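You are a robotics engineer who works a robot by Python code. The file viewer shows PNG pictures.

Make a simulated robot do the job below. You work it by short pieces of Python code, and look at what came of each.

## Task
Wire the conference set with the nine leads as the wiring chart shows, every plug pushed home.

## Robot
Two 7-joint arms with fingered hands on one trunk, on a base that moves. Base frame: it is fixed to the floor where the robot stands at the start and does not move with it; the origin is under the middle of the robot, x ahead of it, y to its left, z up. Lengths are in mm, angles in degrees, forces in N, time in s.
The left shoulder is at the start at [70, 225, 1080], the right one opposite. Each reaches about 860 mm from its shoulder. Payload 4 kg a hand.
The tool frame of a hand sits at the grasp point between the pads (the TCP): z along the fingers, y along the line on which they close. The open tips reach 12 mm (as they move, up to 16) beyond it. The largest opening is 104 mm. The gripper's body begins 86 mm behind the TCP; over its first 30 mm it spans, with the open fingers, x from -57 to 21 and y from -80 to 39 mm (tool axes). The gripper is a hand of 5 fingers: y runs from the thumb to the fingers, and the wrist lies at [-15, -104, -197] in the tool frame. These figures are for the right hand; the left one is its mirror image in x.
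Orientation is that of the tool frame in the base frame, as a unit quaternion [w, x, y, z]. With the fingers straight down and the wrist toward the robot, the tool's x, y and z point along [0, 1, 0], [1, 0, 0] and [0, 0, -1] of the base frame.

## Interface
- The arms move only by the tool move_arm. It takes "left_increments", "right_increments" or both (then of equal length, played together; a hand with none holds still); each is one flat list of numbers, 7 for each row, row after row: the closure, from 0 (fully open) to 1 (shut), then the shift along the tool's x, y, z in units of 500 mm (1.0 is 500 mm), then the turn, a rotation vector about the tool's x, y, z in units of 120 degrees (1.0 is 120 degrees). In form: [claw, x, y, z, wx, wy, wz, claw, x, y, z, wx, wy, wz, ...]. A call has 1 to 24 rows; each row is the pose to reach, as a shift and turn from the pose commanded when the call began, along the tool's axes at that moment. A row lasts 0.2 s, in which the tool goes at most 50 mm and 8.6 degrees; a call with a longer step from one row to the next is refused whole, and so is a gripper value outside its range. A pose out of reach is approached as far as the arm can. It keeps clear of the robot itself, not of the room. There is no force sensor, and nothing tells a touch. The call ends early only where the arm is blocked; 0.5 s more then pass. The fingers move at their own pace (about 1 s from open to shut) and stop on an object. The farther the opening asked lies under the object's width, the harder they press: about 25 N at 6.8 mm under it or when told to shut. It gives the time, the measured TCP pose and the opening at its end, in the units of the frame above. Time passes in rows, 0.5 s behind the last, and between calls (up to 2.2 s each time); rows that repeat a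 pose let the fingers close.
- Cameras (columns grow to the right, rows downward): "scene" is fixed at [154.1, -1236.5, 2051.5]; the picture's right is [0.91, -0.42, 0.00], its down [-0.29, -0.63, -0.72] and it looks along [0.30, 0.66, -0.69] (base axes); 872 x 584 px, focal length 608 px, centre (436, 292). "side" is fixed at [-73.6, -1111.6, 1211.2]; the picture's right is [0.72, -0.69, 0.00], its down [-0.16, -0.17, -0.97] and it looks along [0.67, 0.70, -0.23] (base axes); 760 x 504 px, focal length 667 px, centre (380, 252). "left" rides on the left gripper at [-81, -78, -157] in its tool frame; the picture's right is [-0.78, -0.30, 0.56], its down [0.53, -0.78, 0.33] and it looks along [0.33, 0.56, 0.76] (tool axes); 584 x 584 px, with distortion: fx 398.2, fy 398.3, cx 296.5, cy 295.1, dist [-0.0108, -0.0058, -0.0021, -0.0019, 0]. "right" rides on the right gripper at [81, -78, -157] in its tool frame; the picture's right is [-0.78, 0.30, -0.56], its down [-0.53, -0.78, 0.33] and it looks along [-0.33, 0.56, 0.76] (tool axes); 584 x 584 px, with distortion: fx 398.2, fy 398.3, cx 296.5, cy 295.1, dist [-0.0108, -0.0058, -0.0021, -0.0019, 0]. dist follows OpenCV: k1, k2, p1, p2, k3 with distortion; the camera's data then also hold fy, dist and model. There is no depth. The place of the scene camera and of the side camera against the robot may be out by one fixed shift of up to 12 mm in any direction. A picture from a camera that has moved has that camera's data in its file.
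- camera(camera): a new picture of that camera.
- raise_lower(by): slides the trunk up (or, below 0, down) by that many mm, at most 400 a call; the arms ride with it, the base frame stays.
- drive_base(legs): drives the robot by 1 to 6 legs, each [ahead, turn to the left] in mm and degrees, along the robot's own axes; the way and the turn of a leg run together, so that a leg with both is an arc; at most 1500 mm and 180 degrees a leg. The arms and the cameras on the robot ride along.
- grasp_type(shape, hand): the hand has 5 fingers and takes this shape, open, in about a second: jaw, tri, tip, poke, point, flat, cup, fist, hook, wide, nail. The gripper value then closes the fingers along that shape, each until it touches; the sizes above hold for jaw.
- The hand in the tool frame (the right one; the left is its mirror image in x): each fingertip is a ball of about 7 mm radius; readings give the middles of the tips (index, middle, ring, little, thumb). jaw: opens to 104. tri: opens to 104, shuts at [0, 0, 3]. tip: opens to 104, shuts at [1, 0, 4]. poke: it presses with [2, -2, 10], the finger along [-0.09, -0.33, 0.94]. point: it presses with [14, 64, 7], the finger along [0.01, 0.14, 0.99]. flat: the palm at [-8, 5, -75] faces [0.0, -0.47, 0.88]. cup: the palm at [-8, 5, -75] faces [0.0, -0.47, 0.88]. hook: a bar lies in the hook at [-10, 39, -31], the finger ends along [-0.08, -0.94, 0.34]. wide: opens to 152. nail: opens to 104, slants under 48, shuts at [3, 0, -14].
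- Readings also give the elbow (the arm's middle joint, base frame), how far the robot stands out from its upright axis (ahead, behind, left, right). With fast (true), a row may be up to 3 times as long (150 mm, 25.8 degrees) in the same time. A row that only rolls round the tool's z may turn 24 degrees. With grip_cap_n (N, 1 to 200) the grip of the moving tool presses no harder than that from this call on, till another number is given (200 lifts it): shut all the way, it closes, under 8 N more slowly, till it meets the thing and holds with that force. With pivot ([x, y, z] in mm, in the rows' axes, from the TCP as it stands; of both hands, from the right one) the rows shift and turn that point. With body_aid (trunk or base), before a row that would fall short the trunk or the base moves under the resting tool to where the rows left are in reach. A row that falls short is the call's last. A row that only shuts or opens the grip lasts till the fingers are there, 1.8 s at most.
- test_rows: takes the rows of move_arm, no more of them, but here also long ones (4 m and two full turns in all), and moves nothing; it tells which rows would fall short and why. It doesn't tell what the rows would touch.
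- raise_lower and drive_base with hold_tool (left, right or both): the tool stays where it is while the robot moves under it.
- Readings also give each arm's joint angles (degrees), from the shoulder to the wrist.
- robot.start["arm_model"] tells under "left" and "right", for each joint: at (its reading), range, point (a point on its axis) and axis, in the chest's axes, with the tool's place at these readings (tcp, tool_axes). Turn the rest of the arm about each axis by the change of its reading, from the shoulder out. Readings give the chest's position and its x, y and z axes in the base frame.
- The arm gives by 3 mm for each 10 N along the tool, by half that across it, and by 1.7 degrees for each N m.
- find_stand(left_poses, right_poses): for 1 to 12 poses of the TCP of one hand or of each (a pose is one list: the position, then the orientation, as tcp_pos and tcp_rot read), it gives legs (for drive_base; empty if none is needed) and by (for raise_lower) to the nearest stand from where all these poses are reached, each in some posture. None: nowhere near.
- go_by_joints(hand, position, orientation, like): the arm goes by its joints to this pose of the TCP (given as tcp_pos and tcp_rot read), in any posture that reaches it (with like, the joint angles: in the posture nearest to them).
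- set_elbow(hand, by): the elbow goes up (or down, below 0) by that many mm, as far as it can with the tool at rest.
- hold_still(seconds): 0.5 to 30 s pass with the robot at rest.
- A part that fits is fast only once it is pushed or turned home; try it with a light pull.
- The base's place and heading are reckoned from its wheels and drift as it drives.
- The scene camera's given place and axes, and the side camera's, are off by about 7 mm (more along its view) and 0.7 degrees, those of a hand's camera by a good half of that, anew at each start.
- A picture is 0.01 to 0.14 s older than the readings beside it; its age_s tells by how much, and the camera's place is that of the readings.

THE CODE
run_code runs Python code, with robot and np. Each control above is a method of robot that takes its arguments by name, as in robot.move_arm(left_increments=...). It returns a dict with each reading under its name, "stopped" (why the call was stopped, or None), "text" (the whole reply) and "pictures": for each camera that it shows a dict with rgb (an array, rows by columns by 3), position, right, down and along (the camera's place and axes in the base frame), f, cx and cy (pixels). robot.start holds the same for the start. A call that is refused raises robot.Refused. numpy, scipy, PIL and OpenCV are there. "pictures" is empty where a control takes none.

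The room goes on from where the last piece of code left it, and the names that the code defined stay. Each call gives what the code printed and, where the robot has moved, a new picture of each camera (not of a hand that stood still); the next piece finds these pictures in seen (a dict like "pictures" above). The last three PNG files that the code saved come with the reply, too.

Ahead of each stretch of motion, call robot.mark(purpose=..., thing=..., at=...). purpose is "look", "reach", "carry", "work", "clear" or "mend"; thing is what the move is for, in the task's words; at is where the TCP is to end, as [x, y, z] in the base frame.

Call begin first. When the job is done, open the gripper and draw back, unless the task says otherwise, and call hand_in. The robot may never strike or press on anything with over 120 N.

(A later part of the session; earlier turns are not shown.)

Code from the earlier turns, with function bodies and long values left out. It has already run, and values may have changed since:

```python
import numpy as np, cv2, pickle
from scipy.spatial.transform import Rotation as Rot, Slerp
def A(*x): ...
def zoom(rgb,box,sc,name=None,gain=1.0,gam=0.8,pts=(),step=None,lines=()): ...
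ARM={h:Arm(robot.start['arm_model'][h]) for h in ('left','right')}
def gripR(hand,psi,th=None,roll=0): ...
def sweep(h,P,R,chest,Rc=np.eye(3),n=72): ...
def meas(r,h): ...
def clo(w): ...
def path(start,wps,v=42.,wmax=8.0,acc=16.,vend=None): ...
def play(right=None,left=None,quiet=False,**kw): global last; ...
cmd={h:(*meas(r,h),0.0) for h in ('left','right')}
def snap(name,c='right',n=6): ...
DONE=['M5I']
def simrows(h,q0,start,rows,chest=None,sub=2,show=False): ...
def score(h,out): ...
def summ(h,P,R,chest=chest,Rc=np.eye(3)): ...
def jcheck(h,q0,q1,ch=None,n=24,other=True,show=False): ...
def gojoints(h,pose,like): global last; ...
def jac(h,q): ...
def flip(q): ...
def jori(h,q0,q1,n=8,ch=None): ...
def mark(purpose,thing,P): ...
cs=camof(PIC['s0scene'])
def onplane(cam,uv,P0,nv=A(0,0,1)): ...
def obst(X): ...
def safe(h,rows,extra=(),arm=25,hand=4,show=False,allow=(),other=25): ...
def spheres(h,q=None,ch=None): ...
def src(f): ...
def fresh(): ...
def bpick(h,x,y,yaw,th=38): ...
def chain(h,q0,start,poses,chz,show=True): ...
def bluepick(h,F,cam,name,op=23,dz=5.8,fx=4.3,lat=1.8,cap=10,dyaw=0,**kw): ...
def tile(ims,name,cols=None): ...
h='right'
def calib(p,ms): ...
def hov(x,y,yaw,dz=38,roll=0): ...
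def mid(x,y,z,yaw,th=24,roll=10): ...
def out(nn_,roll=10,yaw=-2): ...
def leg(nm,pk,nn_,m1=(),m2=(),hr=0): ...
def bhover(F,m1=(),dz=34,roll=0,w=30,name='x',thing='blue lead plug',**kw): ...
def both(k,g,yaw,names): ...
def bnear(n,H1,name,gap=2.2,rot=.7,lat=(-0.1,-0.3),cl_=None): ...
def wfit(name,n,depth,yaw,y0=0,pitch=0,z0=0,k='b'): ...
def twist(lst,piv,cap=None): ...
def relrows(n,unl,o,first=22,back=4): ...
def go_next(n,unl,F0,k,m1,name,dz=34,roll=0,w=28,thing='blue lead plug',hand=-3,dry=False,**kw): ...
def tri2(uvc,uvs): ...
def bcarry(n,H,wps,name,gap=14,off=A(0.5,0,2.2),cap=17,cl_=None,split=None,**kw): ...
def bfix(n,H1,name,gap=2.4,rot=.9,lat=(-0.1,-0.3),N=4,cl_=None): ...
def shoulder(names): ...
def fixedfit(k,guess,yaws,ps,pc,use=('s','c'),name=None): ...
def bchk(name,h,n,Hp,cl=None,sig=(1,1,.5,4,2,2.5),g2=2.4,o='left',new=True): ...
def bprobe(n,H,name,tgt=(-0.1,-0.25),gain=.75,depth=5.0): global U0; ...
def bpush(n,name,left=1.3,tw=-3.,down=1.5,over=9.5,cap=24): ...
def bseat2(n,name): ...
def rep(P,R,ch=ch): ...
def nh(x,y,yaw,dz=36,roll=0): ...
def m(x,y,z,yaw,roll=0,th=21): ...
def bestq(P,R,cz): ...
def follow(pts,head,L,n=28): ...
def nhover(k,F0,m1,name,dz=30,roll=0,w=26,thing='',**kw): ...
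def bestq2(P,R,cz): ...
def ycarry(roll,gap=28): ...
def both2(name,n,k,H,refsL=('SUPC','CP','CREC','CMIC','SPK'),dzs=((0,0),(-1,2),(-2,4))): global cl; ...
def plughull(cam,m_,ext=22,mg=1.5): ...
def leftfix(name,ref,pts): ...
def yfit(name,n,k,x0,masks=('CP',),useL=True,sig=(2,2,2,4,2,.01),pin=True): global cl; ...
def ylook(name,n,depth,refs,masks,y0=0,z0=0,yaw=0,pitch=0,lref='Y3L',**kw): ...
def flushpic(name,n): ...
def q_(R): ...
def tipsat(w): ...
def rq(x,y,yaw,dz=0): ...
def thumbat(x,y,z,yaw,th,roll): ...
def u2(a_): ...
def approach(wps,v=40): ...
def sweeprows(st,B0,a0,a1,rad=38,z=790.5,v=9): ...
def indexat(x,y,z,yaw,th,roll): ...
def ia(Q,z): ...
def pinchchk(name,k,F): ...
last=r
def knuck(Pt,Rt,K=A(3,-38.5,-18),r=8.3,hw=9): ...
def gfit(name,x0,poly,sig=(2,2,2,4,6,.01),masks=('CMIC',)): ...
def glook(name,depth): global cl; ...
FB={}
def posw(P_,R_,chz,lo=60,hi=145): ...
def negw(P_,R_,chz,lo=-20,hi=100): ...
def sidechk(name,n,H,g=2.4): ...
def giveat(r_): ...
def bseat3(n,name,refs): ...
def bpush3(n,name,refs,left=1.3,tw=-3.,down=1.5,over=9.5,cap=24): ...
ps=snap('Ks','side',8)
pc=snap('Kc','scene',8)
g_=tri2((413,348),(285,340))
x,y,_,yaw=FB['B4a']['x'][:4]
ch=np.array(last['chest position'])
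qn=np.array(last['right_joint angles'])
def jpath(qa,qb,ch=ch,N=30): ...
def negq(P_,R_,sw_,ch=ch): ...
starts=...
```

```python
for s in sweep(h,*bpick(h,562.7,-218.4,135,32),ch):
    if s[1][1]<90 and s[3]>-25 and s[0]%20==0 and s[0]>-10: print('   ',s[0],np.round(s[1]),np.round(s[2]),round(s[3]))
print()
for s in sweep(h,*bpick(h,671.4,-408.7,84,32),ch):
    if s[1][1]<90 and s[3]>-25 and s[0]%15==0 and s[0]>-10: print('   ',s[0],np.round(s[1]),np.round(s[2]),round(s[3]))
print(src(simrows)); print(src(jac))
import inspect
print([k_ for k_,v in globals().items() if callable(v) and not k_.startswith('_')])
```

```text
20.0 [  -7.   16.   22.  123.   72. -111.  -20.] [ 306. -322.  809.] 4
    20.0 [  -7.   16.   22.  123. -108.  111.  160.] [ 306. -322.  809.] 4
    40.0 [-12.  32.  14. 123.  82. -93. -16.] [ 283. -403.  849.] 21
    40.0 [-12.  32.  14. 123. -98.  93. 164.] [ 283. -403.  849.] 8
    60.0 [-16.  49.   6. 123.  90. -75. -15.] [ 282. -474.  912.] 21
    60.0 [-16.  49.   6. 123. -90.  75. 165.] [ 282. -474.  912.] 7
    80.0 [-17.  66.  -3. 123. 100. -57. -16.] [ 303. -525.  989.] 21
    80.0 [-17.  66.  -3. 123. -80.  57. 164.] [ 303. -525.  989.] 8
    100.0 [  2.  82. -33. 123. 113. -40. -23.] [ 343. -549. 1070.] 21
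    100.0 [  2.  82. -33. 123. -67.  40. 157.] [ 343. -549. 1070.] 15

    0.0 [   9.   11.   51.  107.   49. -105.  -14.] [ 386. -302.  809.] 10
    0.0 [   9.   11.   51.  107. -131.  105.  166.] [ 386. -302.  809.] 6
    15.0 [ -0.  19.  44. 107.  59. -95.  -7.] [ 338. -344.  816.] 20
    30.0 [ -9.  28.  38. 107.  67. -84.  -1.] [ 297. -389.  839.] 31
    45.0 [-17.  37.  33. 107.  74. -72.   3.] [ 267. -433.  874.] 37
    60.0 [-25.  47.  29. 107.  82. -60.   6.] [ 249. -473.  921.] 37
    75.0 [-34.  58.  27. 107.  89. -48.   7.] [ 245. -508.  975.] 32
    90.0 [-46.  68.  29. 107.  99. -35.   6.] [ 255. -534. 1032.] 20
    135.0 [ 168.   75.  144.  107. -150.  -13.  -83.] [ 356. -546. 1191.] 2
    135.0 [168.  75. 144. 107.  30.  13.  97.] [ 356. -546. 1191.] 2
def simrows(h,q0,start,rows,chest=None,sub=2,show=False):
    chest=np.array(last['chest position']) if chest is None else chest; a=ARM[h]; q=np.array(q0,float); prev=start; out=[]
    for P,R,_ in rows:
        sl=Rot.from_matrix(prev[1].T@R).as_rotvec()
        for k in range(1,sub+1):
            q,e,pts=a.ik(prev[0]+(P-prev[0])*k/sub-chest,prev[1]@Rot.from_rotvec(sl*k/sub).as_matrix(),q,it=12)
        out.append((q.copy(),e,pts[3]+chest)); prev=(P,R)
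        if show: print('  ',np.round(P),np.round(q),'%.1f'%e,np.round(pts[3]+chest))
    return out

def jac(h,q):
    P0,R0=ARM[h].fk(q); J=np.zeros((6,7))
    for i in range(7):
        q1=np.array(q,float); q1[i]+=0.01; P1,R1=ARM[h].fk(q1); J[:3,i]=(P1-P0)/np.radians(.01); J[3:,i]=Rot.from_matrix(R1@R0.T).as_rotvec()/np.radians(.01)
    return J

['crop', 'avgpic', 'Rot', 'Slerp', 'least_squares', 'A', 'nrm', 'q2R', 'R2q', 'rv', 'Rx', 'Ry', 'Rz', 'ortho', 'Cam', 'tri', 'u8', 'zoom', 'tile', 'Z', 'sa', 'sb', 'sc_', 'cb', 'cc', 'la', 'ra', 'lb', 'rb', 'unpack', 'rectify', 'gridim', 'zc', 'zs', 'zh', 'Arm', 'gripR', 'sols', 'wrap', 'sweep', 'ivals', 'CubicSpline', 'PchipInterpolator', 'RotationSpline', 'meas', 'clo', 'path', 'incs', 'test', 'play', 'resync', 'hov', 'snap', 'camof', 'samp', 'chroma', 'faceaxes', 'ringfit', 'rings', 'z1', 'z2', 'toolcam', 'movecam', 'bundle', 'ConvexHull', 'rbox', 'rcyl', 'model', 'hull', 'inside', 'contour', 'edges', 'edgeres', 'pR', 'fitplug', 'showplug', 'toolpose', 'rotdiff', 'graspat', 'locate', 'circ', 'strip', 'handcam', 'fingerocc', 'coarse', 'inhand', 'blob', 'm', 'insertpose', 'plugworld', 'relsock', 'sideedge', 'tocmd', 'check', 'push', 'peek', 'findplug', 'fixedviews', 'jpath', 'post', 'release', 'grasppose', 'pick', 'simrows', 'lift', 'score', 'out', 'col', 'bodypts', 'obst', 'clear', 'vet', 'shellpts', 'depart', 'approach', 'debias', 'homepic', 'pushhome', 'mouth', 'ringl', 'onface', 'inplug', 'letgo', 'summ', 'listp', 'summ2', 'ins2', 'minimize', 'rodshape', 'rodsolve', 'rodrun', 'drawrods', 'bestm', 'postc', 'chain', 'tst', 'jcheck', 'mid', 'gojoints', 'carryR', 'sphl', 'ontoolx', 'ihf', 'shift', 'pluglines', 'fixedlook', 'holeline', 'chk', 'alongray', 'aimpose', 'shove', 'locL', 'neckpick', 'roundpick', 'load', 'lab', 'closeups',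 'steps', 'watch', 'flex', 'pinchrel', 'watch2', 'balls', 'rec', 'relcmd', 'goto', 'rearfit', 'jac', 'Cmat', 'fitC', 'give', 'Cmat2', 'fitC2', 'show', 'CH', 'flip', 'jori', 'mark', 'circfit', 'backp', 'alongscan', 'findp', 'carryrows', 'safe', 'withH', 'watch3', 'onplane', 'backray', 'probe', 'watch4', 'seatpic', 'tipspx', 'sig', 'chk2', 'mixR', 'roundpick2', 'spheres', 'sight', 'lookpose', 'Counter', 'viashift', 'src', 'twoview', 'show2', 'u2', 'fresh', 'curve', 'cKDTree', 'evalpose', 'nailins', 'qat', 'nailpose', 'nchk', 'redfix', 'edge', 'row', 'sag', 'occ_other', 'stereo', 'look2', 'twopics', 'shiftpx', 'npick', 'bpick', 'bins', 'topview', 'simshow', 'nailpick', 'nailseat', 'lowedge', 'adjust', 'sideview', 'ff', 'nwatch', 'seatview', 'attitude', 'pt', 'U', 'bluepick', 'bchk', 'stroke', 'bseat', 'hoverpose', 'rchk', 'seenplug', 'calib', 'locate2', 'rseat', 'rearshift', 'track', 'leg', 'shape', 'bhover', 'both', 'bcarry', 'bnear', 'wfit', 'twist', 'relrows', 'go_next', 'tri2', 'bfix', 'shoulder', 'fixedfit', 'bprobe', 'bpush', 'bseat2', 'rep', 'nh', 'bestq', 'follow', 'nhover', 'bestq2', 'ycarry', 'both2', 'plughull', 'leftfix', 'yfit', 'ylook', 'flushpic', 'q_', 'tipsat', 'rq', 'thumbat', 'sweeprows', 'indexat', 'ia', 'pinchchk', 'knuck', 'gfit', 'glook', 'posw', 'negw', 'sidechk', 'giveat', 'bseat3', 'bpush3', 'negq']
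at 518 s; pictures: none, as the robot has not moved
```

```python
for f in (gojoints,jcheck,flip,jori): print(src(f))
# near-straight-wrist poses: pick joint vectors, look at the tool pose and clearance
def tp(q): P_,R_=ARM[h].fk(q); return P_+ch,R_
def desc(R_):
    yaw=np.degrees(np.arctan2(R_[1,0],R_[0,0])); th=np.degrees(np.arcsin(R_[2,0])); R0=gripR(h,yaw,th,0); ro=Rot.from_matrix(R_@R0.T).as_rotvec(); return 'yaw %.0f th %.0f roll~%.0f z'%(yaw,th,np.degrees(ro@R_[:,0])),np.round(R_[:,2],2)
for q in ([134,112,-152,107,-80,36,-177],[168,75,144,107,-150,-13,-83],[115,100,-150,107,-100,15,-140],[100,85,-130,105,-120,15,-100],[90,75,-120,105,-130,15,-80]):
    P_,R_=tp(np.array(q,float)); print(q,np.round(P_),desc(R_))
```

```text
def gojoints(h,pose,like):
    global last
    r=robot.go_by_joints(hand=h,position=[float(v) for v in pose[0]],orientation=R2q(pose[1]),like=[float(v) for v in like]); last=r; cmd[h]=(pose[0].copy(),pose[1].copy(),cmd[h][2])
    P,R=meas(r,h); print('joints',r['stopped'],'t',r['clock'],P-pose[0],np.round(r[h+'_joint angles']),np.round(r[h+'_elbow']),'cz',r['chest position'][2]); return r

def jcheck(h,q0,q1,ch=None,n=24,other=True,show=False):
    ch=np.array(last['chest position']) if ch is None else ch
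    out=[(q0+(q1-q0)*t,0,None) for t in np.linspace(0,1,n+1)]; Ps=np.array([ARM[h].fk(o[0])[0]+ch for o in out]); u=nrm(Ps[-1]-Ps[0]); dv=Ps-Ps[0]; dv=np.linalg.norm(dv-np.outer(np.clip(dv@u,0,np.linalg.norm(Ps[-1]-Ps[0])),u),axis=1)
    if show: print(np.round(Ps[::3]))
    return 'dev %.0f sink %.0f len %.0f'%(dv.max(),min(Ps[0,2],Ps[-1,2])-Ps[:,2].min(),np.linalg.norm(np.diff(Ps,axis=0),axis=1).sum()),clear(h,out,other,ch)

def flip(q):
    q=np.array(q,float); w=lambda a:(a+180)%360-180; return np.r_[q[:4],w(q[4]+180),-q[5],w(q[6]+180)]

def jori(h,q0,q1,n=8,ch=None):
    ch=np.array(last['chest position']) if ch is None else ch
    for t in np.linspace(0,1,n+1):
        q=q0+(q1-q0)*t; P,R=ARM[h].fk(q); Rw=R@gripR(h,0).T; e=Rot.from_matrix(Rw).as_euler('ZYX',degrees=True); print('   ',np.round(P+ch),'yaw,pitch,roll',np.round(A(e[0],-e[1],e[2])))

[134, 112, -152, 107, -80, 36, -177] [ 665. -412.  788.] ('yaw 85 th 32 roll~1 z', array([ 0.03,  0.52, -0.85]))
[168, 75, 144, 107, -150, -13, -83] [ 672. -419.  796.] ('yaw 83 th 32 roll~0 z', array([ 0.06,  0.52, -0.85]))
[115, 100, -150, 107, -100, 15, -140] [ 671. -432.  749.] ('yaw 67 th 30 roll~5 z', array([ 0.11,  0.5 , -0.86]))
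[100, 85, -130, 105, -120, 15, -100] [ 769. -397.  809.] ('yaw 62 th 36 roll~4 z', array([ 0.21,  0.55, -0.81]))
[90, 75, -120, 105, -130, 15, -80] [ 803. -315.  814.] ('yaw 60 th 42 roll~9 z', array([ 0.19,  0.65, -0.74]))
at 518 s; pictures: none, as the robot has not moved
```

```python
import time
Hov5=hov(671.4,-408.7,84,dz=40)
rng=np.random.default_rng(0); So,ro=spheres('left'); lim=np.array(robot.start['arm_model']['right']['range'])
def jp2(qa,qb,N=12):
    T=[];Rr=[]
    for t in np.linspace(0,1,N+1): P_,R_=ARM[h].fk(qa+(qb-qa)*t); T.append(P_+ch); Rr.append(R_)
    T=np.array(T); a_,b_=T[0],T[-1]; s=np.clip((T-a_)@(b_-a_)/max(((b_-a_)**2).sum(),1),0,1); dev=np.linalg.norm(T-(a_+s[:,None]*(b_-a_)),axis=1).max()
    return T,dev,np.linalg.norm(np.diff(T,axis=0),axis=1).sum(),sum(np.degrees(Rot.from_matrix(x.T@y).magnitude()) for x,y in zip(Rr,Rr[1:]))
t0=time.time(); Sc=[]
for (x,y,z,yaw,th,ro_) in [(x,y,z,yaw,th,ro_) for (x,y,z) in ((660,-440,900),(620,-400,900),(680,-330,920),(680,-520,900)) for yaw in (30,55) for th in (30,50) for ro_ in (0,20,40)]:
    S_=mid(x,y,z,yaw,th,ro_); rows=path(cmd[h],[(*out('M3I'),1.),(*S_,1.)],v=45); o_=simrows(h,qn,cmd[h],rows,chest=ch,sub=1); e,mg,me,stp,el=score(h,o_)
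    if e<1 and me>5: Sc.append(((x,y,z,yaw,th,ro_),o_[-1][0],mg,stp))
print(len(Sc),time.time()-t0)
for s in Sc:
    if abs(s[1][5])<40: print(s[0],np.round(s[1]),round(s[2]),round(s[3]))
```

```text
39 0.5720365047454834
(660, -440, 900, 55, 50, 0) [ 102.  120. -118.  122.  -90.   20. -133.] 15 16
(620, -400, 900, 55, 50, 0) [  95.  126. -117.  132. -104.   16. -121.] 8 13
(680, -330, 920, 55, 50, 0) [ 110.  112. -126.  138. -142.   30.  -78.] 6 10
(680, -520, 900, 30, 50, 0) [ 110.  121. -123.  122. -141.   30.  -76.] 17 13
(680, -520, 900, 55, 50, 0) [ 119.  119. -124.  105.  -72.   33. -157.] 15 22
at 518 s; pictures: none, as the robot has not moved
```

```python
t0=time.time(); Sc=[]
for _ in range(500):
    par=(rng.uniform(610,760),rng.uniform(-520,-330),rng.uniform(880,960),rng.uniform(20,75),rng.uniform(30,62),rng.uniform(-20,20))
    S_=mid(*par); rows=path(cmd[h],[(*out('M3I'),1.),(*S_,1.)],v=45); o_=simrows(h,qn,cmd[h],rows,chest=ch,sub=1); e,mg,me,stp,el=score(h,o_)
    if e<1 and mg>8 and stp<18 and abs(o_[-1][0][5])>12: Sc.append((par,o_[-1][0],len(rows)))
Ec=[]
for _ in range(260):
    par=(rng.uniform(620,700),rng.uniform(-460,-360),rng.uniform(840,930),rng.uniform(55,95),rng.uniform(30,58),rng.uniform(-20,15)); E_=mid(*par)
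    for sw_ in (60,75,88):
        qb=negq(*E_,sw_)
        if qb is None or abs(qb[5])<15 or qb[4]<20: continue
        rows=path((*E_,1.),[(*Hov5,1.),(*bpick(h,671.4,-408.7,84,32),1.)],v=40); o_=simrows(h,qb,(*E_,1.),rows,chest=ch,sub=1); e,mg,me,stp,el=score(h,o_)
        if e<1 and mg>10 and stp<15: Ec.append((par,qb,len(rows),o_[-1][0]))
print(len(Sc),len(Ec),time.time()-t0)
res=[]
for _ in range(9000):
    s=Sc[rng.integers(len(Sc))]; e_=Ec[rng.integers(len(Ec))]; T,dev,L_,ang=jp2(s[1],e_[1],6); res.append((L_+2*ang+25*(s[2]+e_[2])+3*max(0,T[:,0].max()-740),dev,L_,ang,T[:,0].max(),T[:,2].min(),s,e_))
res.sort(key=lambda r:r[0]); print(time.time()-t0)
for r_ in res[:8]: print(np.round(r_[:6]),'\n   S',np.round(r_[6][0]),np.round(r_[6][1]),r_[6][2],'\n   E',np.round(r_[7][0]),np.round(r_[7][1]),r_[7][2],np.round(r_[7][3]))
```

```text
232 473 68.25006365776062
78.09658074378967
[1726.  229.  565.  314.  801.  843.] 
   S [ 718. -377.  911.   23.   52.   18.] [ 111.  101. -126.  136. -148.   53.  -33.] 9 
   E [ 697. -371.  843.   73.   35.   -9.] [-38.  57.  28. 121.  67. -34.  35.] 5 [-43.  66.  28. 107.  96. -38.   6.]
[1746.  172.  474.  335.  807.  845.] 
   S [ 689. -358.  894.   46.   49.   11.] [ 110.  109. -127.  133. -135.   36.  -71.] 11 
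   E [ 669. -373.  845.   77.   32.    9.] [-54.  74.  41. 119.  85. -43.  39.] 5 [-49.  70.  30. 107. 101. -33.   5.]
[1781.  185.  551.  323.  818.  887.] 
   S [ 718. -377.  911.   23.   52.   18.] [ 111.  101. -126.  136. -148.   53.  -33.] 9 
   E [ 664. -370.  887.   83.   38.    9.] [-53.  72.  48. 116. 101. -49.  26.] 5 [-50.  71.  30. 107. 102. -32.   5.]
[1790.  259.  579.  317.  799.  854.] 
   S [ 706. -454.  925.   21.   48.   14.] [ 116.  111. -122.  129. -135.   54.  -56.] 9 
   E [ 700. -372.  854.   70.   41.  -18.] [-42.  53.  29. 122.  69. -22.  30.] 7 [-48.  70.  29. 107. 100. -34.   5.]
[1798.  324.  765.  314.  750.  912.] 
   S [ 676. -385.  953.   21.   31.   19.] [ 123.  100. -116.  136. -116.   80.  -59.] 8 
   E [ 657. -373.  912.   73.   36.  -19.] [-54.  50.  48. 133.  74. -31.  29.] 7 [-51.  71.  31. 107. 103. -31.   4.]
[1813.  199.  508.  335.  826.  845.] 
   S [ 733. -497.  934.   26.   55.    1.] [ 115.  112. -125.  122. -152.   36.  -56.] 10 
   E [ 669. -373.  845.   77.   32.    9.] [-54.  74.  41. 119.  85. -43.  39.] 5 [-49.  70.  30. 107. 101. -33.   5.]
[1815.  295.  702.  322.  754.  857.] 
   S [ 718. -377.  911.   23.   52.   18.] [ 111.  101. -126.  136. -148.   53.  -33.] 9 
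   E [ 642. -389.  857.   57.   53.  -14.] [-53.  39.  38. 127.  81. -19.  24.] 8 [-48.  69.  29. 107. 100. -34.   5.]
[1818.  221.  530.  330.  816.  883.] 
   S [ 706. -469.  883.   21.   56.   17.] [ 112.  113. -130.  125. -149.   38.  -43.] 9 
   E [ 683. -392.  918.   60.   44.   -1.] [-50.  59.  49. 127.  71. -42.  57.] 7 [-48.  69.  29. 107. 100. -34.   5.]
at 518 s; pictures: none, as the robot has not moved
```

```python
O_=mid(770,-432,915,5,30,10)
def posq(P_,R_,sw_,ch=ch):
    S_=[s for s in sweep(h,P_,R_,ch) if s[1][5]>0 and s[1][1]<90 and s[3]>2]
    return min(S_,key=lambda s:abs(s[0]-sw_)) if S_ else None
for sw_ in (110,90,80,70,60): s=posq(*O_,sw_); print(s[0],np.round(s[1]),np.round(s[2]),round(s[3]))
t0=time.time(); res=[]
for sw_ in (80,70):
    qo=posq(*O_,sw_)[1]
    for _ in range(450):
        par=(rng.uniform(640,760),rng.uniform(-470,-350),rng.uniform(850,940),rng.uniform(25,80),rng.uniform(35,70),rng.uniform(-25,15))
        S_=mid(*par); rows=path((*O_,1.),[(*S_,1.)],v=45); o_=simrows(h,qo,(*O_,1.),rows,chest=ch,sub=1); e,mg,me,stp,el=score(h,o_); qa=o_[-1][0]
        if not(e<1 and mg>6 and stp<18 and 10<qa[5]<40 and qa[1]<88): continue
        qb=flip(qa); mb=min((qb-lim[:,0]).min(),(lim[:,1]-qb).min())
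        if mb<8: continue
        r2=path((*S_,1.),[(*Hov5,1.),(*bpick(h,671.4,-408.7,84,32),1.)],v=40); o2=simrows(h,qb,(*S_,1.),r2,chest=ch,sub=1); e2,mg2,me2,stp2,el2=score(h,o2)
        if e2>1 or mg2<8 or stp2>20: continue
        T,dev,L_,ang=jp2(qa,qb,10); res.append((L_+2*ang+25*(len(rows)+len(r2)),dev,L_,ang,T[:,0].max(),T[:,2].min(),sw_,par,qa,qb,len(rows),len(r2),stp,stp2,mg,o2[-1][0]))
res.sort(key=lambda r:r[0]); print(len(res),time.time()-t0)
for r_ in res[:8]: print(np.round(r_[:7]),'S',np.round(r_[7]),'\n    ',np.round(r_[8]),np.round(r_[9]),r_[10:12],np.round(r_[12:15]),np.round(r_[15]))
```

```text
105.0 [ 132.   75. -143.  119. -127.   74.  -32.] [ 407. -539. 1176.] 4
90.0 [  75.   80.  -79.  119. -132.   84.  -41.] [ 398. -545. 1107.] 25
80.0 [  40.   76.  -39.  119. -137.   91.  -47.] [ 396. -540. 1062.] 24
70.0 [  26.   68.  -21.  119. -142.   96.  -54.] [ 398. -528. 1017.] 19
60.0 [  21.   60.  -11.  119. -148.  101.  -61.] [ 402. -508.  975.] 14
0 14.463953018188477
at 518 s; pictures: none, as the robot has not moved
```

```python
for sw_ in (80,70):
    qo=posq(*O_,sw_)[1]
    for par in ((700,-420,900,45,50,0),(700,-420,900,45,62,0),(700,-420,880,55,55,-15),(680,-410,870,60,50,-20),(690,-400,900,40,70,0),(690,-400,900,35,60,-20)):
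        S_=mid(*par); rows=path((*O_,1.),[(*S_,1.)],v=45); o_=simrows(h,qo,(*O_,1.),rows,chest=ch,sub=1); e,mg,me,stp,el=score(h,o_); qa=o_[-1][0]
        print(sw_,par,np.round(qa),'err %.0f m %.0f step %.0f'%(e,mg,stp),np.round(o_[-1][2]))
```

```text
80 (700, -420, 900, 45, 50, 0) [  77.  108. -103.  127. -164.   20.  -46.] err 0 m 0 step 31 [ 240. -543. 1139.]
80 (700, -420, 900, 45, 62, 0) [ 109.  116. -132.  124. -164.   11.  -52.] err 0 m 0 step 58 [ 206. -527. 1069.]
80 (700, -420, 880, 55, 55, -15) [ 119.  119. -142.  119. -163.    2.  -75.] err 0 m 0 step 75 [ 203. -519. 1040.]
80 (680, -410, 870, 60, 50, -20) [ 117.  122. -142.  121. -164.   -0.  -85.] err 0 m 0 step 81 [ 186. -511. 1037.]
80 (690, -400, 900, 40, 70, 0) [ 127.  130. -146.  128. -162.   15.  -62.] err 0 m 1 step 90 [ 171. -483.  988.]
80 (690, -400, 900, 35, 60, -20) [ 140.  147. -147.  134. -164.   25.  -96.] err 26 m 0 step 90 [ 162. -413.  906.]
70 (700, -420, 900, 45, 50, 0) [  77.  108. -103.  127. -164.   20.  -47.] err 0 m 0 step 42 [ 240. -543. 1138.]
70 (700, -420, 900, 45, 62, 0) [ 109.  116. -132.  124. -163.   11.  -53.] err 0 m 1 step 60 [ 205. -527. 1069.]
70 (700, -420, 880, 55, 55, -15) [ 119.  119. -142.  119. -163.    2.  -75.] err 0 m 0 step 90 [ 203. -519. 1040.]
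70 (680, -410, 870, 60, 50, -20) [ 117.  122. -142.  121. -164.   -0.  -85.] err 0 m 0 step 86 [ 186. -511. 1037.]
70 (690, -400, 900, 40, 70, 0) [ 127.  130. -146.  128. -163.   15.  -61.] err 0 m 0 step 105 [ 171. -484.  990.]
70 (690, -400, 900, 35, 60, -20) [ 140.  147. -147.  134. -164.   25.  -96.] err 26 m 0 step 119 [ 162. -413.  906.]
at 518 s; pictures: none, as the robot has not moved
```

```python
Pk=bpick(h,671.4,-408.7,84,32); rowsO=path(cmd[h],[(*O_,1.)],v=45); qO=simrows(h,qn,cmd[h],rowsO,chest=ch,sub=1)[-1][0]; print(np.round(qO))
def evalflip(v,verbose=False):
    S_=mid(*v[:6]); rows=path((*O_,1.),[(*S_,1.)],v=45); o_=simrows(h,qO,(*O_,1.),rows,chest=ch,sub=1); e,mg,me,stp,el=score(h,o_); qa=o_[-1][0]
    qb=np.array(v[6:13]); Pb,Rb=tp(qb); r2=path((Pb,Rb,1.),[(*Hov5,1.)],v=45)+[(*Pk,1.)]; o2=simrows(h,qb,(Pb,Rb,1.),r2,chest=ch,sub=1); e2,mg2,me2,stp2,el2=score(h,o2)
    T,dev,L_,ang=jp2(qa,qb,8); l1=np.linalg.norm(S_[0]-O_[0])+2*np.degrees(Rot.from_matrix(S_[1].T@O_[1]).magnitude()); l2=np.linalg.norm(Pb-Hov5[0])+2*np.degrees(Rot.from_matrix(Rb.T@Hov5[1]).magnitude())
    pen=30*(e+e2)+20*max(0,8-mg)+20*max(0,10-mg2)+10*max(0,stp-18)+10*max(0,stp2-15)+5*max(0,dev-140)+6*max(0,T[:,0].max()-760)+10*max(0,850-T[:,2].min())+20*max(0,14-qa[5])+20*max(0,qb[5]+14)+10*max(0,qb[1]-72)+10*max(0,o2[-1][0][1]-72)
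    if verbose: print('S',np.round(v[:6]),np.round(qa),'E',np.round(Pb),desc(Rb)[0],np.round(qb),'end',np.round(o2[-1][0]),'\n  dev %.0f len %.0f ang %.0f xmax %.0f zmin %.0f zmax %.0f l1 %.0f l2 %.0f pen %.0f'%(dev,L_,ang,T[:,0].max(),T[:,2].min(),T[:,2].max(),l1,l2,pen)); return qa,qb
    return L_+2*ang+l1+l2+pen
best=[]
sc_v=A(20,20,12,6,5,6,6,5,6,4,8,6,8)
for v0 in (A(689,-358,894,46,49,11,-54,74,41,119,85,-43,39),A(718,-377,911,23,52,18,-38,57,28,121,67,-34,35),A(660,-440,900,55,50,0,-50,70,30,115,60,-25,40)):
    v=v0.copy(); f=evalflip(v); t0=time.time(); s=1.
    while time.time()-t0<22:
        w=v+sc_v*rng.normal(size=13)*s*rng.choice([.15,.4,1.])*(rng.random(13)<.5); g=evalflip(w)
        if g<f: v,f=w,g
    print(round(f)); evalflip(v,True); best.append((f,v))
```

```text
[ 115.   79. -123.  119. -129.   78.  -36.]
1129
S [ 713. -359.  889.   31.   71.   37.] [ 112.  107. -138.  131. -155.   28.  -15.] E [ 694. -323.  852.] yaw 96 th 35 roll~-18 z [-51.  72.  28. 122.  85. -15.  21.] end [-53.  72.  32. 107. 104. -30.   4.] 
  dev 106 len 246 ang 281 xmax 759 zmin 852 zmax 923 l1 189 l2 126 pen 6
1132
S [ 730. -399.  865.   21.   64.   36.] [ 109.  102. -135.  125. -154.   32.  -12.] E [ 701. -295.  853.] yaw 97 th 39 roll~-19 z [-41.  72.  18. 123.  76. -14.  31.] end [-52.  72.  31. 107. 103. -31.   4.] 
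  dev 87 len 257 ang 282 xmax 760 zmin 853 zmax 906 l1 153 l2 156 pen 2
1220
S [ 731. -389.  901.   27.   68.   30.] [ 112.  105. -134.  129. -155.   33.  -17.] E [ 704. -290.  853.] yaw 114 th 4 roll~-20 z [-36.  82.  13. 129.  45. -23.  34.] end [-53.  72.  31. 107. 104. -30.   4.] 
  dev 102 len 257 ang 253 xmax 760 zmin 853 zmax 951 l1 142 l2 210 pen 105
at 518 s; pictures: none, as the robot has not moved
```

```python
ZM=890
def evalflip(v,verbose=False):
    S_=mid(*v[:6]); rows=path((*O_,1.),[(*S_,1.)],v=45); o_=simrows(h,qO,(*O_,1.),rows,chest=ch,sub=1); e,mg,me,stp,el=score(h,o_); qa=o_[-1][0]
    qb=np.array(v[6:13]); Pb,Rb=tp(qb); r2=path((Pb,Rb,1.),[(*Hov5,1.)],v=45)+[(*Pk,1.)]; o2=simrows(h,qb,(Pb,Rb,1.),r2,chest=ch,sub=1); e2,mg2,me2,stp2,el2=score(h,o2)
    T,dev,L_,ang=jp2(qa,qb,8); l1=np.linalg.norm(S_[0]-O_[0])+2*np.degrees(Rot.from_matrix(S_[1].T@O_[1]).magnitude()); l2=np.linalg.norm(Pb-Hov5[0])+2*np.degrees(Rot.from_matrix(Rb.T@Hov5[1]).magnitude())
    pen=30*(e+e2)+20*max(0,11-mg)+20*max(0,10-mg2)+10*max(0,stp-16)+10*max(0,stp2-15)+5*max(0,dev-130)+6*max(0,T[:,0].max()-755)+10*max(0,ZM-T[:,2].min())+20*max(0,14-qa[5])+20*max(0,qb[5]+20)+10*max(0,qb[1]-68)+10*max(0,o2[-1][0][1]-68)
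    if verbose: print('S',np.round(v[:6]),np.round(qa),'E',np.round(Pb),desc(Rb)[0],np.round(qb),'end',np.round(o2[-1][0]),'\n  dev %.0f len %.0f ang %.0f xmax %.0f zmin %.0f zmax %.0f l1 %.0f l2 %.0f pen %.0f'%(dev,L_,ang,T[:,0].max(),T[:,2].min(),T[:,2].max(),l1,l2,pen),jpath(qa,qb)[2]); return qa,qb
    return L_+2*ang+l1+l2+pen
best2=[]
for f0,v0 in best[:2]:
    v=v0.copy(); f=evalflip(v); t0=time.time()
    while time.time()-t0<30:
        w=v+sc_v*rng.normal(size=13)*rng.choice([.1,.3,.8])*(rng.random(13)<.5); g=evalflip(w)
        if g<f: v,f=w,g
    print(round(f)); qa,qb=evalflip(v,True); best2.append((f,v)); jori(h,qa,qb)
```

```text
1257
S [ 712. -363.  900.   31.   70.   34.] [ 112.  108. -135.  132. -152.   30.  -20.] E [ 680. -272.  892.] yaw 102 th 41 roll~-21 z [-46.  68.  28. 129.  86. -20.  23.] end [-49.  70.  30. 107. 101. -33.   5.] 
  dev 107 len 290 ang 287 xmax 755 zmin 892 zmax 962 l1 181 l2 191 pen 21 {'table': 74}
    [ 712. -363.  900.] yaw,pitch,roll [ 7. 31. 41.]
    [ 709. -330.  913.] yaw,pitch,roll [-10.  19.  69.]
    [ 717. -285.  935.] yaw,pitch,roll [-20.  -1.  93.]
    [ 731. -247.  955.] yaw,pitch,roll [-25. -26. 114.]
    [ 746. -226.  962.] yaw,pitch,roll [-20. -55. 140.]
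    [ 755. -224.  950.] yaw,pitch,roll [  47.  -75. -135.]
    [ 747. -235.  923.] yaw,pitch,roll [102. -51. -60.]
    [ 720. -252.  897.] yaw,pitch,roll [102. -19. -37.]
    [ 680. -272.  892.] yaw,pitch,roll [ 91.  10. -16.]
1233
S [ 731. -409.  893.   17.   69.   41.] [ 112.  105. -134.  128. -153.   36.   -6.] E [ 687. -263.  891.] yaw 101 th 41 roll~-21 z [-40.  68.  22. 129.  77. -20.  32.] end [-48.  70.  29. 107. 100. -34.   5.] 
  dev 101 len 318 ang 277 xmax 755 zmin 891 zmax 952 l1 144 l2 200 pen 18 {'table': 68}
    [ 731. -409.  893.] yaw,pitch,roll [-9. 27. 47.]
    [ 726. -361.  899.] yaw,pitch,roll [-21.  12.  72.]
    [ 729. -303.  916.] yaw,pitch,roll [-27.  -9.  93.]
    [ 737. -252.  938.] yaw,pitch,roll [-28. -35. 114.]
    [ 747. -222.  952.] yaw,pitch,roll [-16. -62. 144.]
    [ 755. -216.  949.] yaw,pitch,roll [  66.  -73. -115.]
    [ 750. -227.  928.] yaw,pitch,roll [101. -47. -61.]
    [ 726. -244.  902.] yaw,pitch,roll [101. -17. -38.]
    [ 687. -263.  891.] yaw,pitch,roll [ 90.  10. -16.]
at 518 s; pictures: none, as the robot has not moved
```

```python
vF=best2[0][1]; S_=mid(*vF[:6]); o=clo(28)
pre,st,w1=relrows('M3I',(-14.3,1.0,2.3),o)
body=path(st,[w1,(*mid(770,-428,912,5,34,10),o),(*S_,o)],v=36,acc=13)
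if safe(h,pre+body,hand=-3):
    mark('clear','plug in MIC 3 IN',S_[0]); play(right=pre+body)
    qa=np.array(last['right_joint angles']); ch=np.array(last['chest position']); qb=vF[6:13].copy()
    T,dev,w_=jpath(qa,qb,ch); print(dev,T[:,0].max(),T[:,2].min(),w_)
```

```text
14 rows; err 0.0 margin 10 end 10 step 11 q [ 115.  109. -137.  132. -150.   31.  -23.] elbow [ 245. -540. 1070.] {('mics', 'hand'): -2, ('plinth', 'hand'): 13, ('gooseneck', 'hand'): 22} other None | every row is in reach 
r t521.8 [ 714.6 -363.   903. ] err [ 2.33 -0.42  3.28] [-0.4  -0.05  0.25] w 27.7 q [ 111.  108. -134.  132. -153.   30.  -19.] el [ 250. -544. 1082.] cz 1127.8
110.67807338827659 761.0589185804643 892.004399934975 {'table': 78}
at 522 s; pictures: scene, right, side
```

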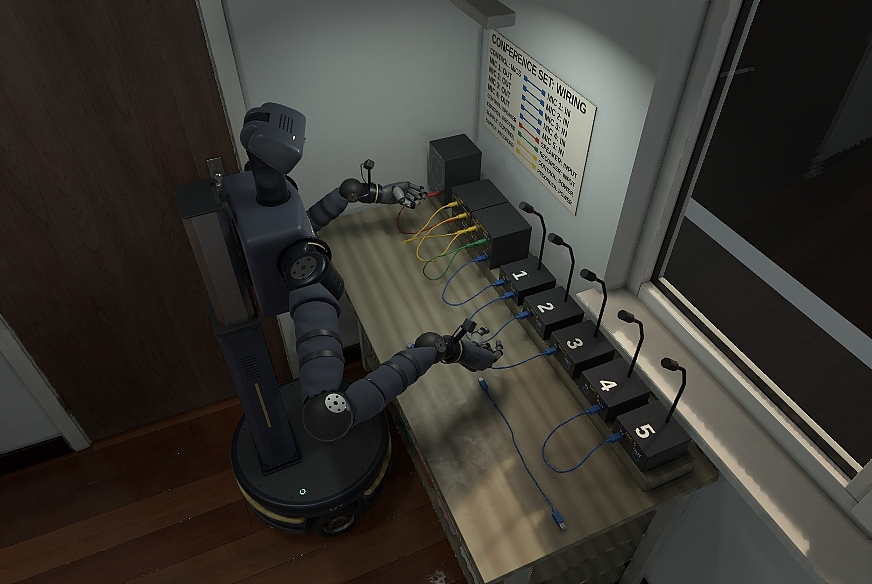

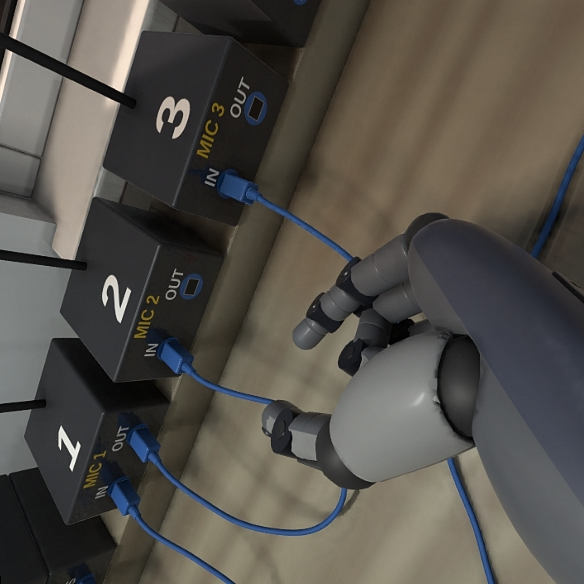

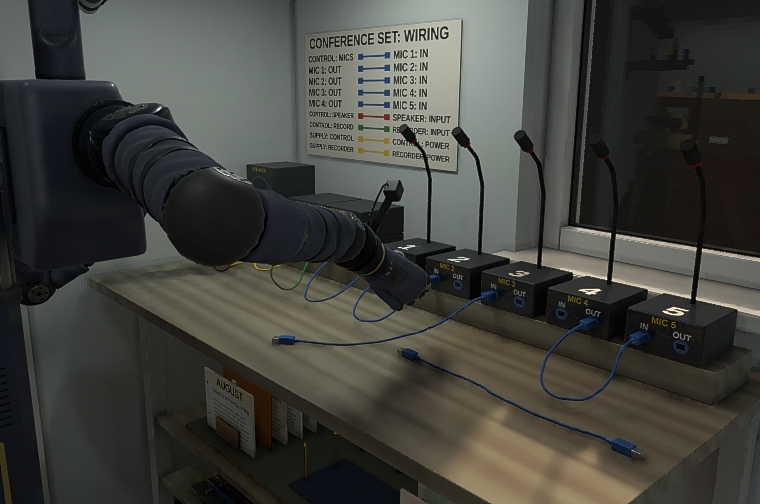

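```python
p=snap('K9',h,4)
PE,RE=tp(qb); print(PE)
mark('reach','blue lead plug',Hov5[0])
r=gojoints(h,(PE,RE),qb); print(r['text'][-300:] if r['stopped'] else '')
```

```text
[ 684.39 -271.79  896.16]
joints None t 527.4 [-0.19 -0.51 -0.76] [-42.  66.  25. 129.  86. -22.  22.] [ 254. -529. 1023.] cz 1129.5
at 527 s; pictures: scene, right, side
```

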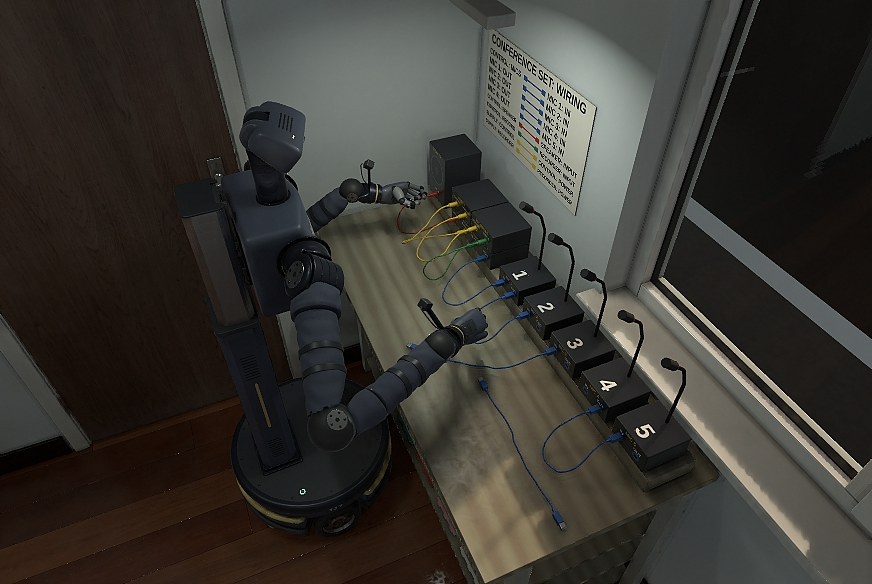

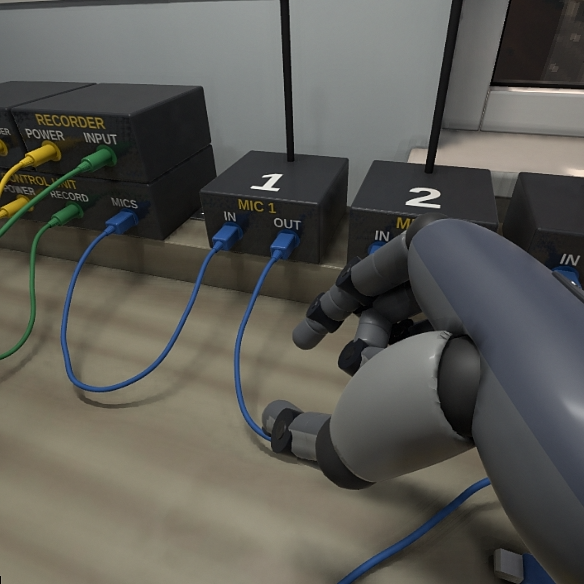

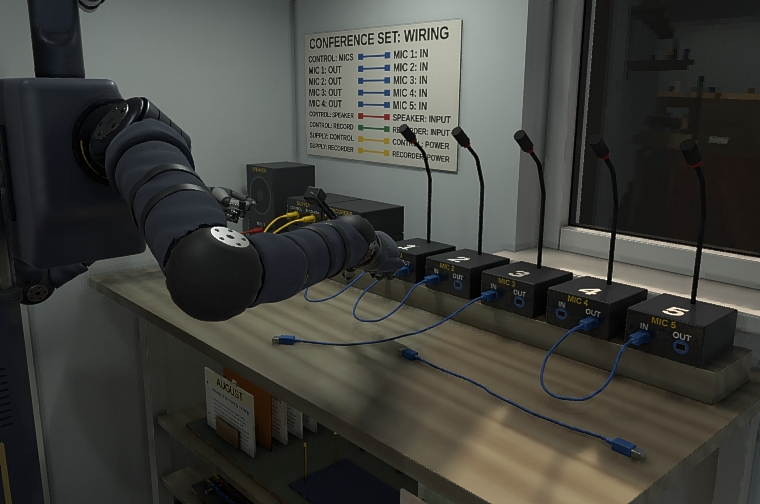

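```python
qn=np.array(last['right_joint angles']); ch=np.array(last['chest position'])
def legs(q,st,chz=1130):
    rr=chain(h,q,st,leg('B5a',(671.4,-408.7,84),'M3O',[mid(672,-380,860,86,34,-4)],[mid(700,-440,868,55,30,5),mid(770,-480,878,15,30,5)]),chz)
    rr=chain(h,rr[-1],(*out('M3O'),1.),leg('B5b',(655,-768,-85),'M4I',[mid(700,-650,880,-45,30,5)],[mid(640,-700,850,-60,30,5),mid(700,-590,885,-20,30,5)]),chz)
    rr=chain(h,rr[-1],(*out('M4I'),1.),leg('B4a',(562.7,-218.4,135),'M2O',[mid(680,-440,900,55,30,5),mid(600,-290,870,110,32,5)],[mid(610,-265,850,110,30,5),mid(700,-340,885,45,30,5)]),chz)
legs(qn,cmd[h])
print()
legs(negq(*cmd[h][:2],55,ch),cmd[h])
```

```text
B5a hov   [-49.  66.  37. 111.  97. -41.   9.] el [ 248. -531. 1038.] err 0 m 16/17 step 6 j2min 64 {}
B5a       [-46.  67.  28. 107.  98. -35.   5.] el [ 255. -531. 1033.] err 0 m 18/20 step 5 j2min 66 {}
M3O hov   [-61. 118.  32. 106.  43. -69. 164.] el [ 481. -510. 1194.] err 0 m 5/5 step 16 j2min 67 {}
M3O       [-64. 122.  34. 100.  46. -66. 163.] el [ 503. -497. 1196.] err 0 m 2/2 step 3 j2min 119 {'mics': 8, 'plinth': 22}
M3O out   [-47. 108.  33. 108.  59. -72. 144.] el [ 422. -534. 1194.] err 0 m 4/19 step 7 j2min 108 {'mics': 15}
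B5b hov   [-66. 135. -15.  56. 125. -64. 172.] el [ 522. -484. 1194.] err 36 m 0/0 step 41 j2min 100 {}
B5b       [-66. 127.  -1.  54. 112. -66. 172.] el [ 545. -462. 1206.] err 63 m 0/0 step 13 j2min 127 {}
M4I hov   [-49. 123.   7.  97.  47. -49. 165.] el [ 479. -498. 1237.] err 56 m 0/7 step 32 j2min 117 {}
M4I       [-54. 127.  11.  91.  51. -47. 164.] el [ 503. -485. 1234.] err 0 m 7/8 step 3 j2min 124 {'mics': 8, 'plinth': 22}
M4I out   [-29. 120.  -2.  98.  71. -47. 139.] el [ 426. -510. 1264.] err 0 m 11/27 step 9 j2min 120 {'mics': 15}
B4a hov   [-40. 120.  -7. 127.   6.  21.  97.] el [ 447. -511. 1242.] err 0 m 16/17 step 8 j2min 116 {}
B4a       [-52. 117.   2. 123.   5.  19.  94.] el [ 459. -518. 1206.] err 0 m 14/14 step 7 j2min 117 {}
M2O hov   [  33.   40.  -35.  112.    3. -111.  127.] el [ 482. -428.  920.] err 0 m 4/4 step 24 j2min 40 {}
M2O       [  36.   38.  -36.  105.    2. -109.  125.] el [ 499. -417.  923.] err 0 m 4/6 step 3 j2min 38 {'mics': 8, 'plinth': 22}
M2O out   [  46.   53.  -42.  117.   34. -115.  137.] el [ 488. -481.  997.] err 0 m 0/0 step 21 j2min 38 {'mics': 15}

B5a hov   [-30.  52.  33. 111.  85. -59.  10.] el [ 248. -492.  955.] err 0 m 16/33 step 4 j2min 44 {}
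B5a       [-29.  50.  28. 107.  84. -55.   5.] el [ 246. -483.  943.] err 0 m 34/37 step 3 j2min 50 {}
M3O hov   [ 20.  50. -14. 106.   9. -94. 115.] el [ 419. -474.  934.] err 0 m 21/21 step 13 j2min 50 {}
M3O       [ 26.  47. -17. 100.   8. -93. 113.] el [ 444. -463.  933.] err 0 m 21/22 step 3 j2min 47 {'mics': 8, 'plinth': 22}
M3O out   [  23.   53.   -5.  109.   26. -105.  109.] el [ 424. -488.  955.] err 0 m 10/10 step 7 j2min 48 {'mics': 15}
B5b hov   [  41.   50.   -7.   46.   -6. -108.  147.] el [ 484. -476.  983.] err 0 m 2/7 step 11 j2min 50 {}
B5b       [  41.   48.   -7.   40.   -6. -103.  150.] el [ 490. -467.  975.] err 0 m 8/12 step 3 j2min 48 {}
M4I hov   [ 16.  56.  -7.  97.  16. -83. 110.] el [ 397. -497.  958.] err 0 m 3/32 step 17 j2min 49 {}
M4I       [ 23.  53. -11.  91.  14. -82. 108.] el [ 425. -486.  953.] err 0 m 32/33 step 4 j2min 53 {'mics': 8, 'plinth': 22}
M4I out   [ 18.  61.   1.  98.  32. -94. 103.] el [ 397. -513.  985.] err 0 m 21/21 step 7 j2min 54 {'mics': 15}
B4a hov   [-17.  53.   9. 127.  94. -74. -11.] el [ 290. -491.  939.] err 0 m 16/17 step 9 j2min 50 {}
B4a       [-18.  51.   5. 123.  91. -72. -16.] el [ 283. -481.  927.] err 0 m 18/21 step 3 j2min 51 {}
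M2O hov   [  26.   30.  -22.  112.  -10. -111.  113.] el [ 471. -381.  877.] err 0 m 4/4 step 9 j2min 30 {}
M2O       [  30.   28.  -23.  105.  -10. -108.  113.] el [ 490. -373.  883.] err 0 m 5/7 step 3 j2min 28 {'mics': 8, 'plinth': 22}
M2O out   [  29.   -2.   10.  117.  -35. -114.   70.] el [ 508. -214.  853.] err 0 m 1/1 step 22 j2min -2 {'mics': 15, 'arm-table': 9}
at 527 s; pictures: none, as the robot has not moved
```

```python
last=robot.set_elbow(hand='right',by=-85); print(last['stopped'],np.round(last['right_joint angles']),last['right_elbow'],meas(last,h)[0]-cmd[h][0])
res=bhover(FB['B5a'],[mid(674,-370,866,86,34,-5)],name='L1',w=30)
if res: FL,camL,pL_=res
```

```text
None [-28.  50.  24. 129.  81. -42.  19.] [246.7, -480.5, 937.3] [ 0.01 -0.11 -0.96]
7 rows; err 0.0 margin 16 end 33 step 6 q [-34.  56.  33. 110.  88. -53.  10.] elbow [ 245. -505.  976.] {('table', 'hand'): 1} other None | every row is in reach 
r t530.3 [ 671.7 -416.2  829.1] err [-0.57  0.29  1.1 ] [ 0.06 -0.11 -0.  ] w 29.0 q [-33.  56.  33. 110.  88. -54.  10.] el [ 246. -504.  969.] cz 1128.5
  fix [-0.53  0.91 -0.92 -0.    0.03  0.03] {'M2O': [0.0, -0.0], 'M3O': [0.0, -0.0]}
plug [ 670.97 -408.58  788.5    86.68   -0.01   -0.01] sd [0.14 0.09 0.3  0.57 0.48 0.49] mad 0.04
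  along 0.25 -> [ 670.96 -408.55  788.5    86.67   -0.     -0.01] mad 0.02
at 530 s; pictures: scene, right, side, v1201.png
```

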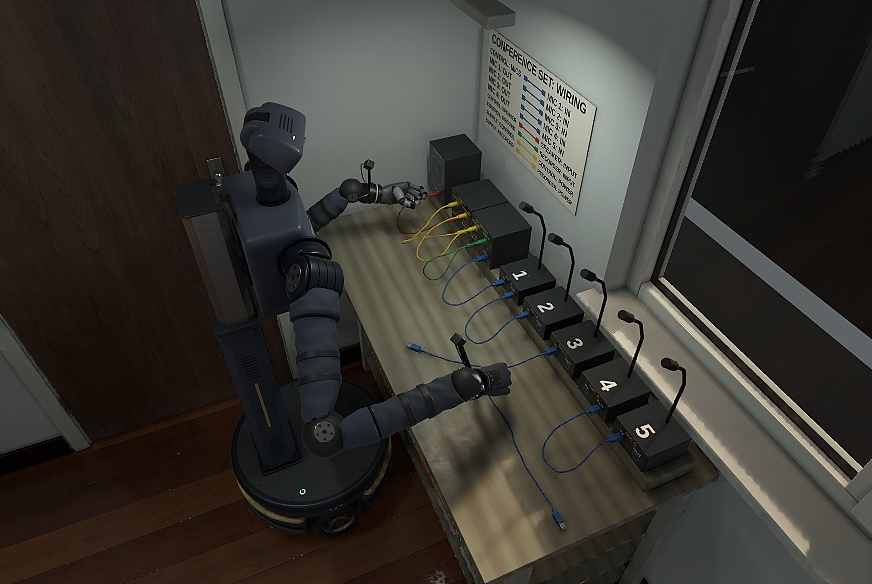

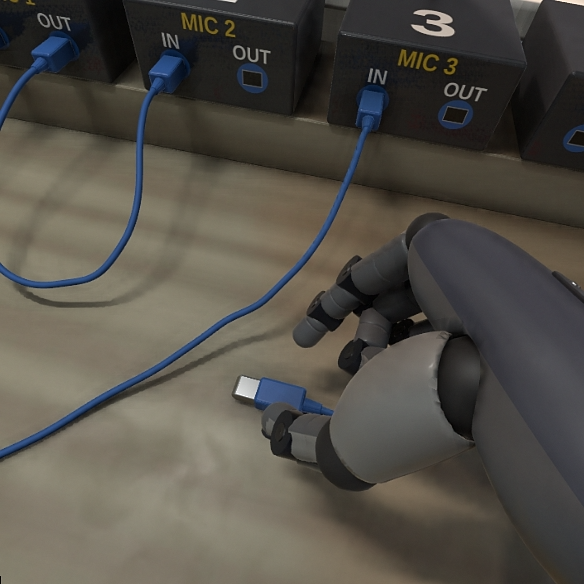

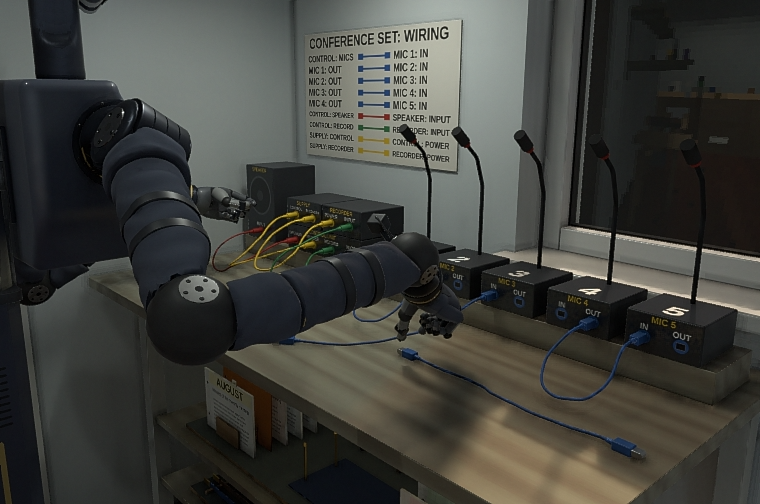

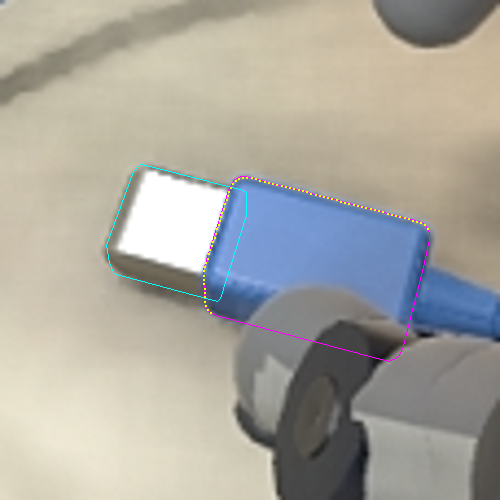

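```python
HL=bluepick(h,FL,camL,'L2',op=23,dz=4.6,fx=3.8,cap=12)
print(last['right_gripper_width'])
```

```text
5 rows; err 0.0 margin 33 end 36 step 4 q [-30.  55.  26. 105.  90. -52.   2.] elbow [ 254. -501.  963.] {('table', 'hand'): 0} other None | every row is in reach 
r t532.9 [ 673.7 -412.8  793.6] err [-0.93  0.45  0.57] [0.06 0.01 0.05] w 13.8 q [-30.  56.  26. 106.  90. -51.   2.] el [ 255. -501.  965.] cz 1128.1
true-target [ 0.79 -0.05 -0.45] [ 1.6 12.7  3.1] [ -0.7 -12.3   1.8] ['M2O', 'M3O']
in hand [ 3.84  0.08 -3.94  3.45  0.73  0.12] sd [0.09 0.19 0.37 0.65 1.   1.62] mad 0.10 111 tip [29.    1.59 -3.62]
13.8
at 533 s; pictures: scene, right, side, v1202.png
```

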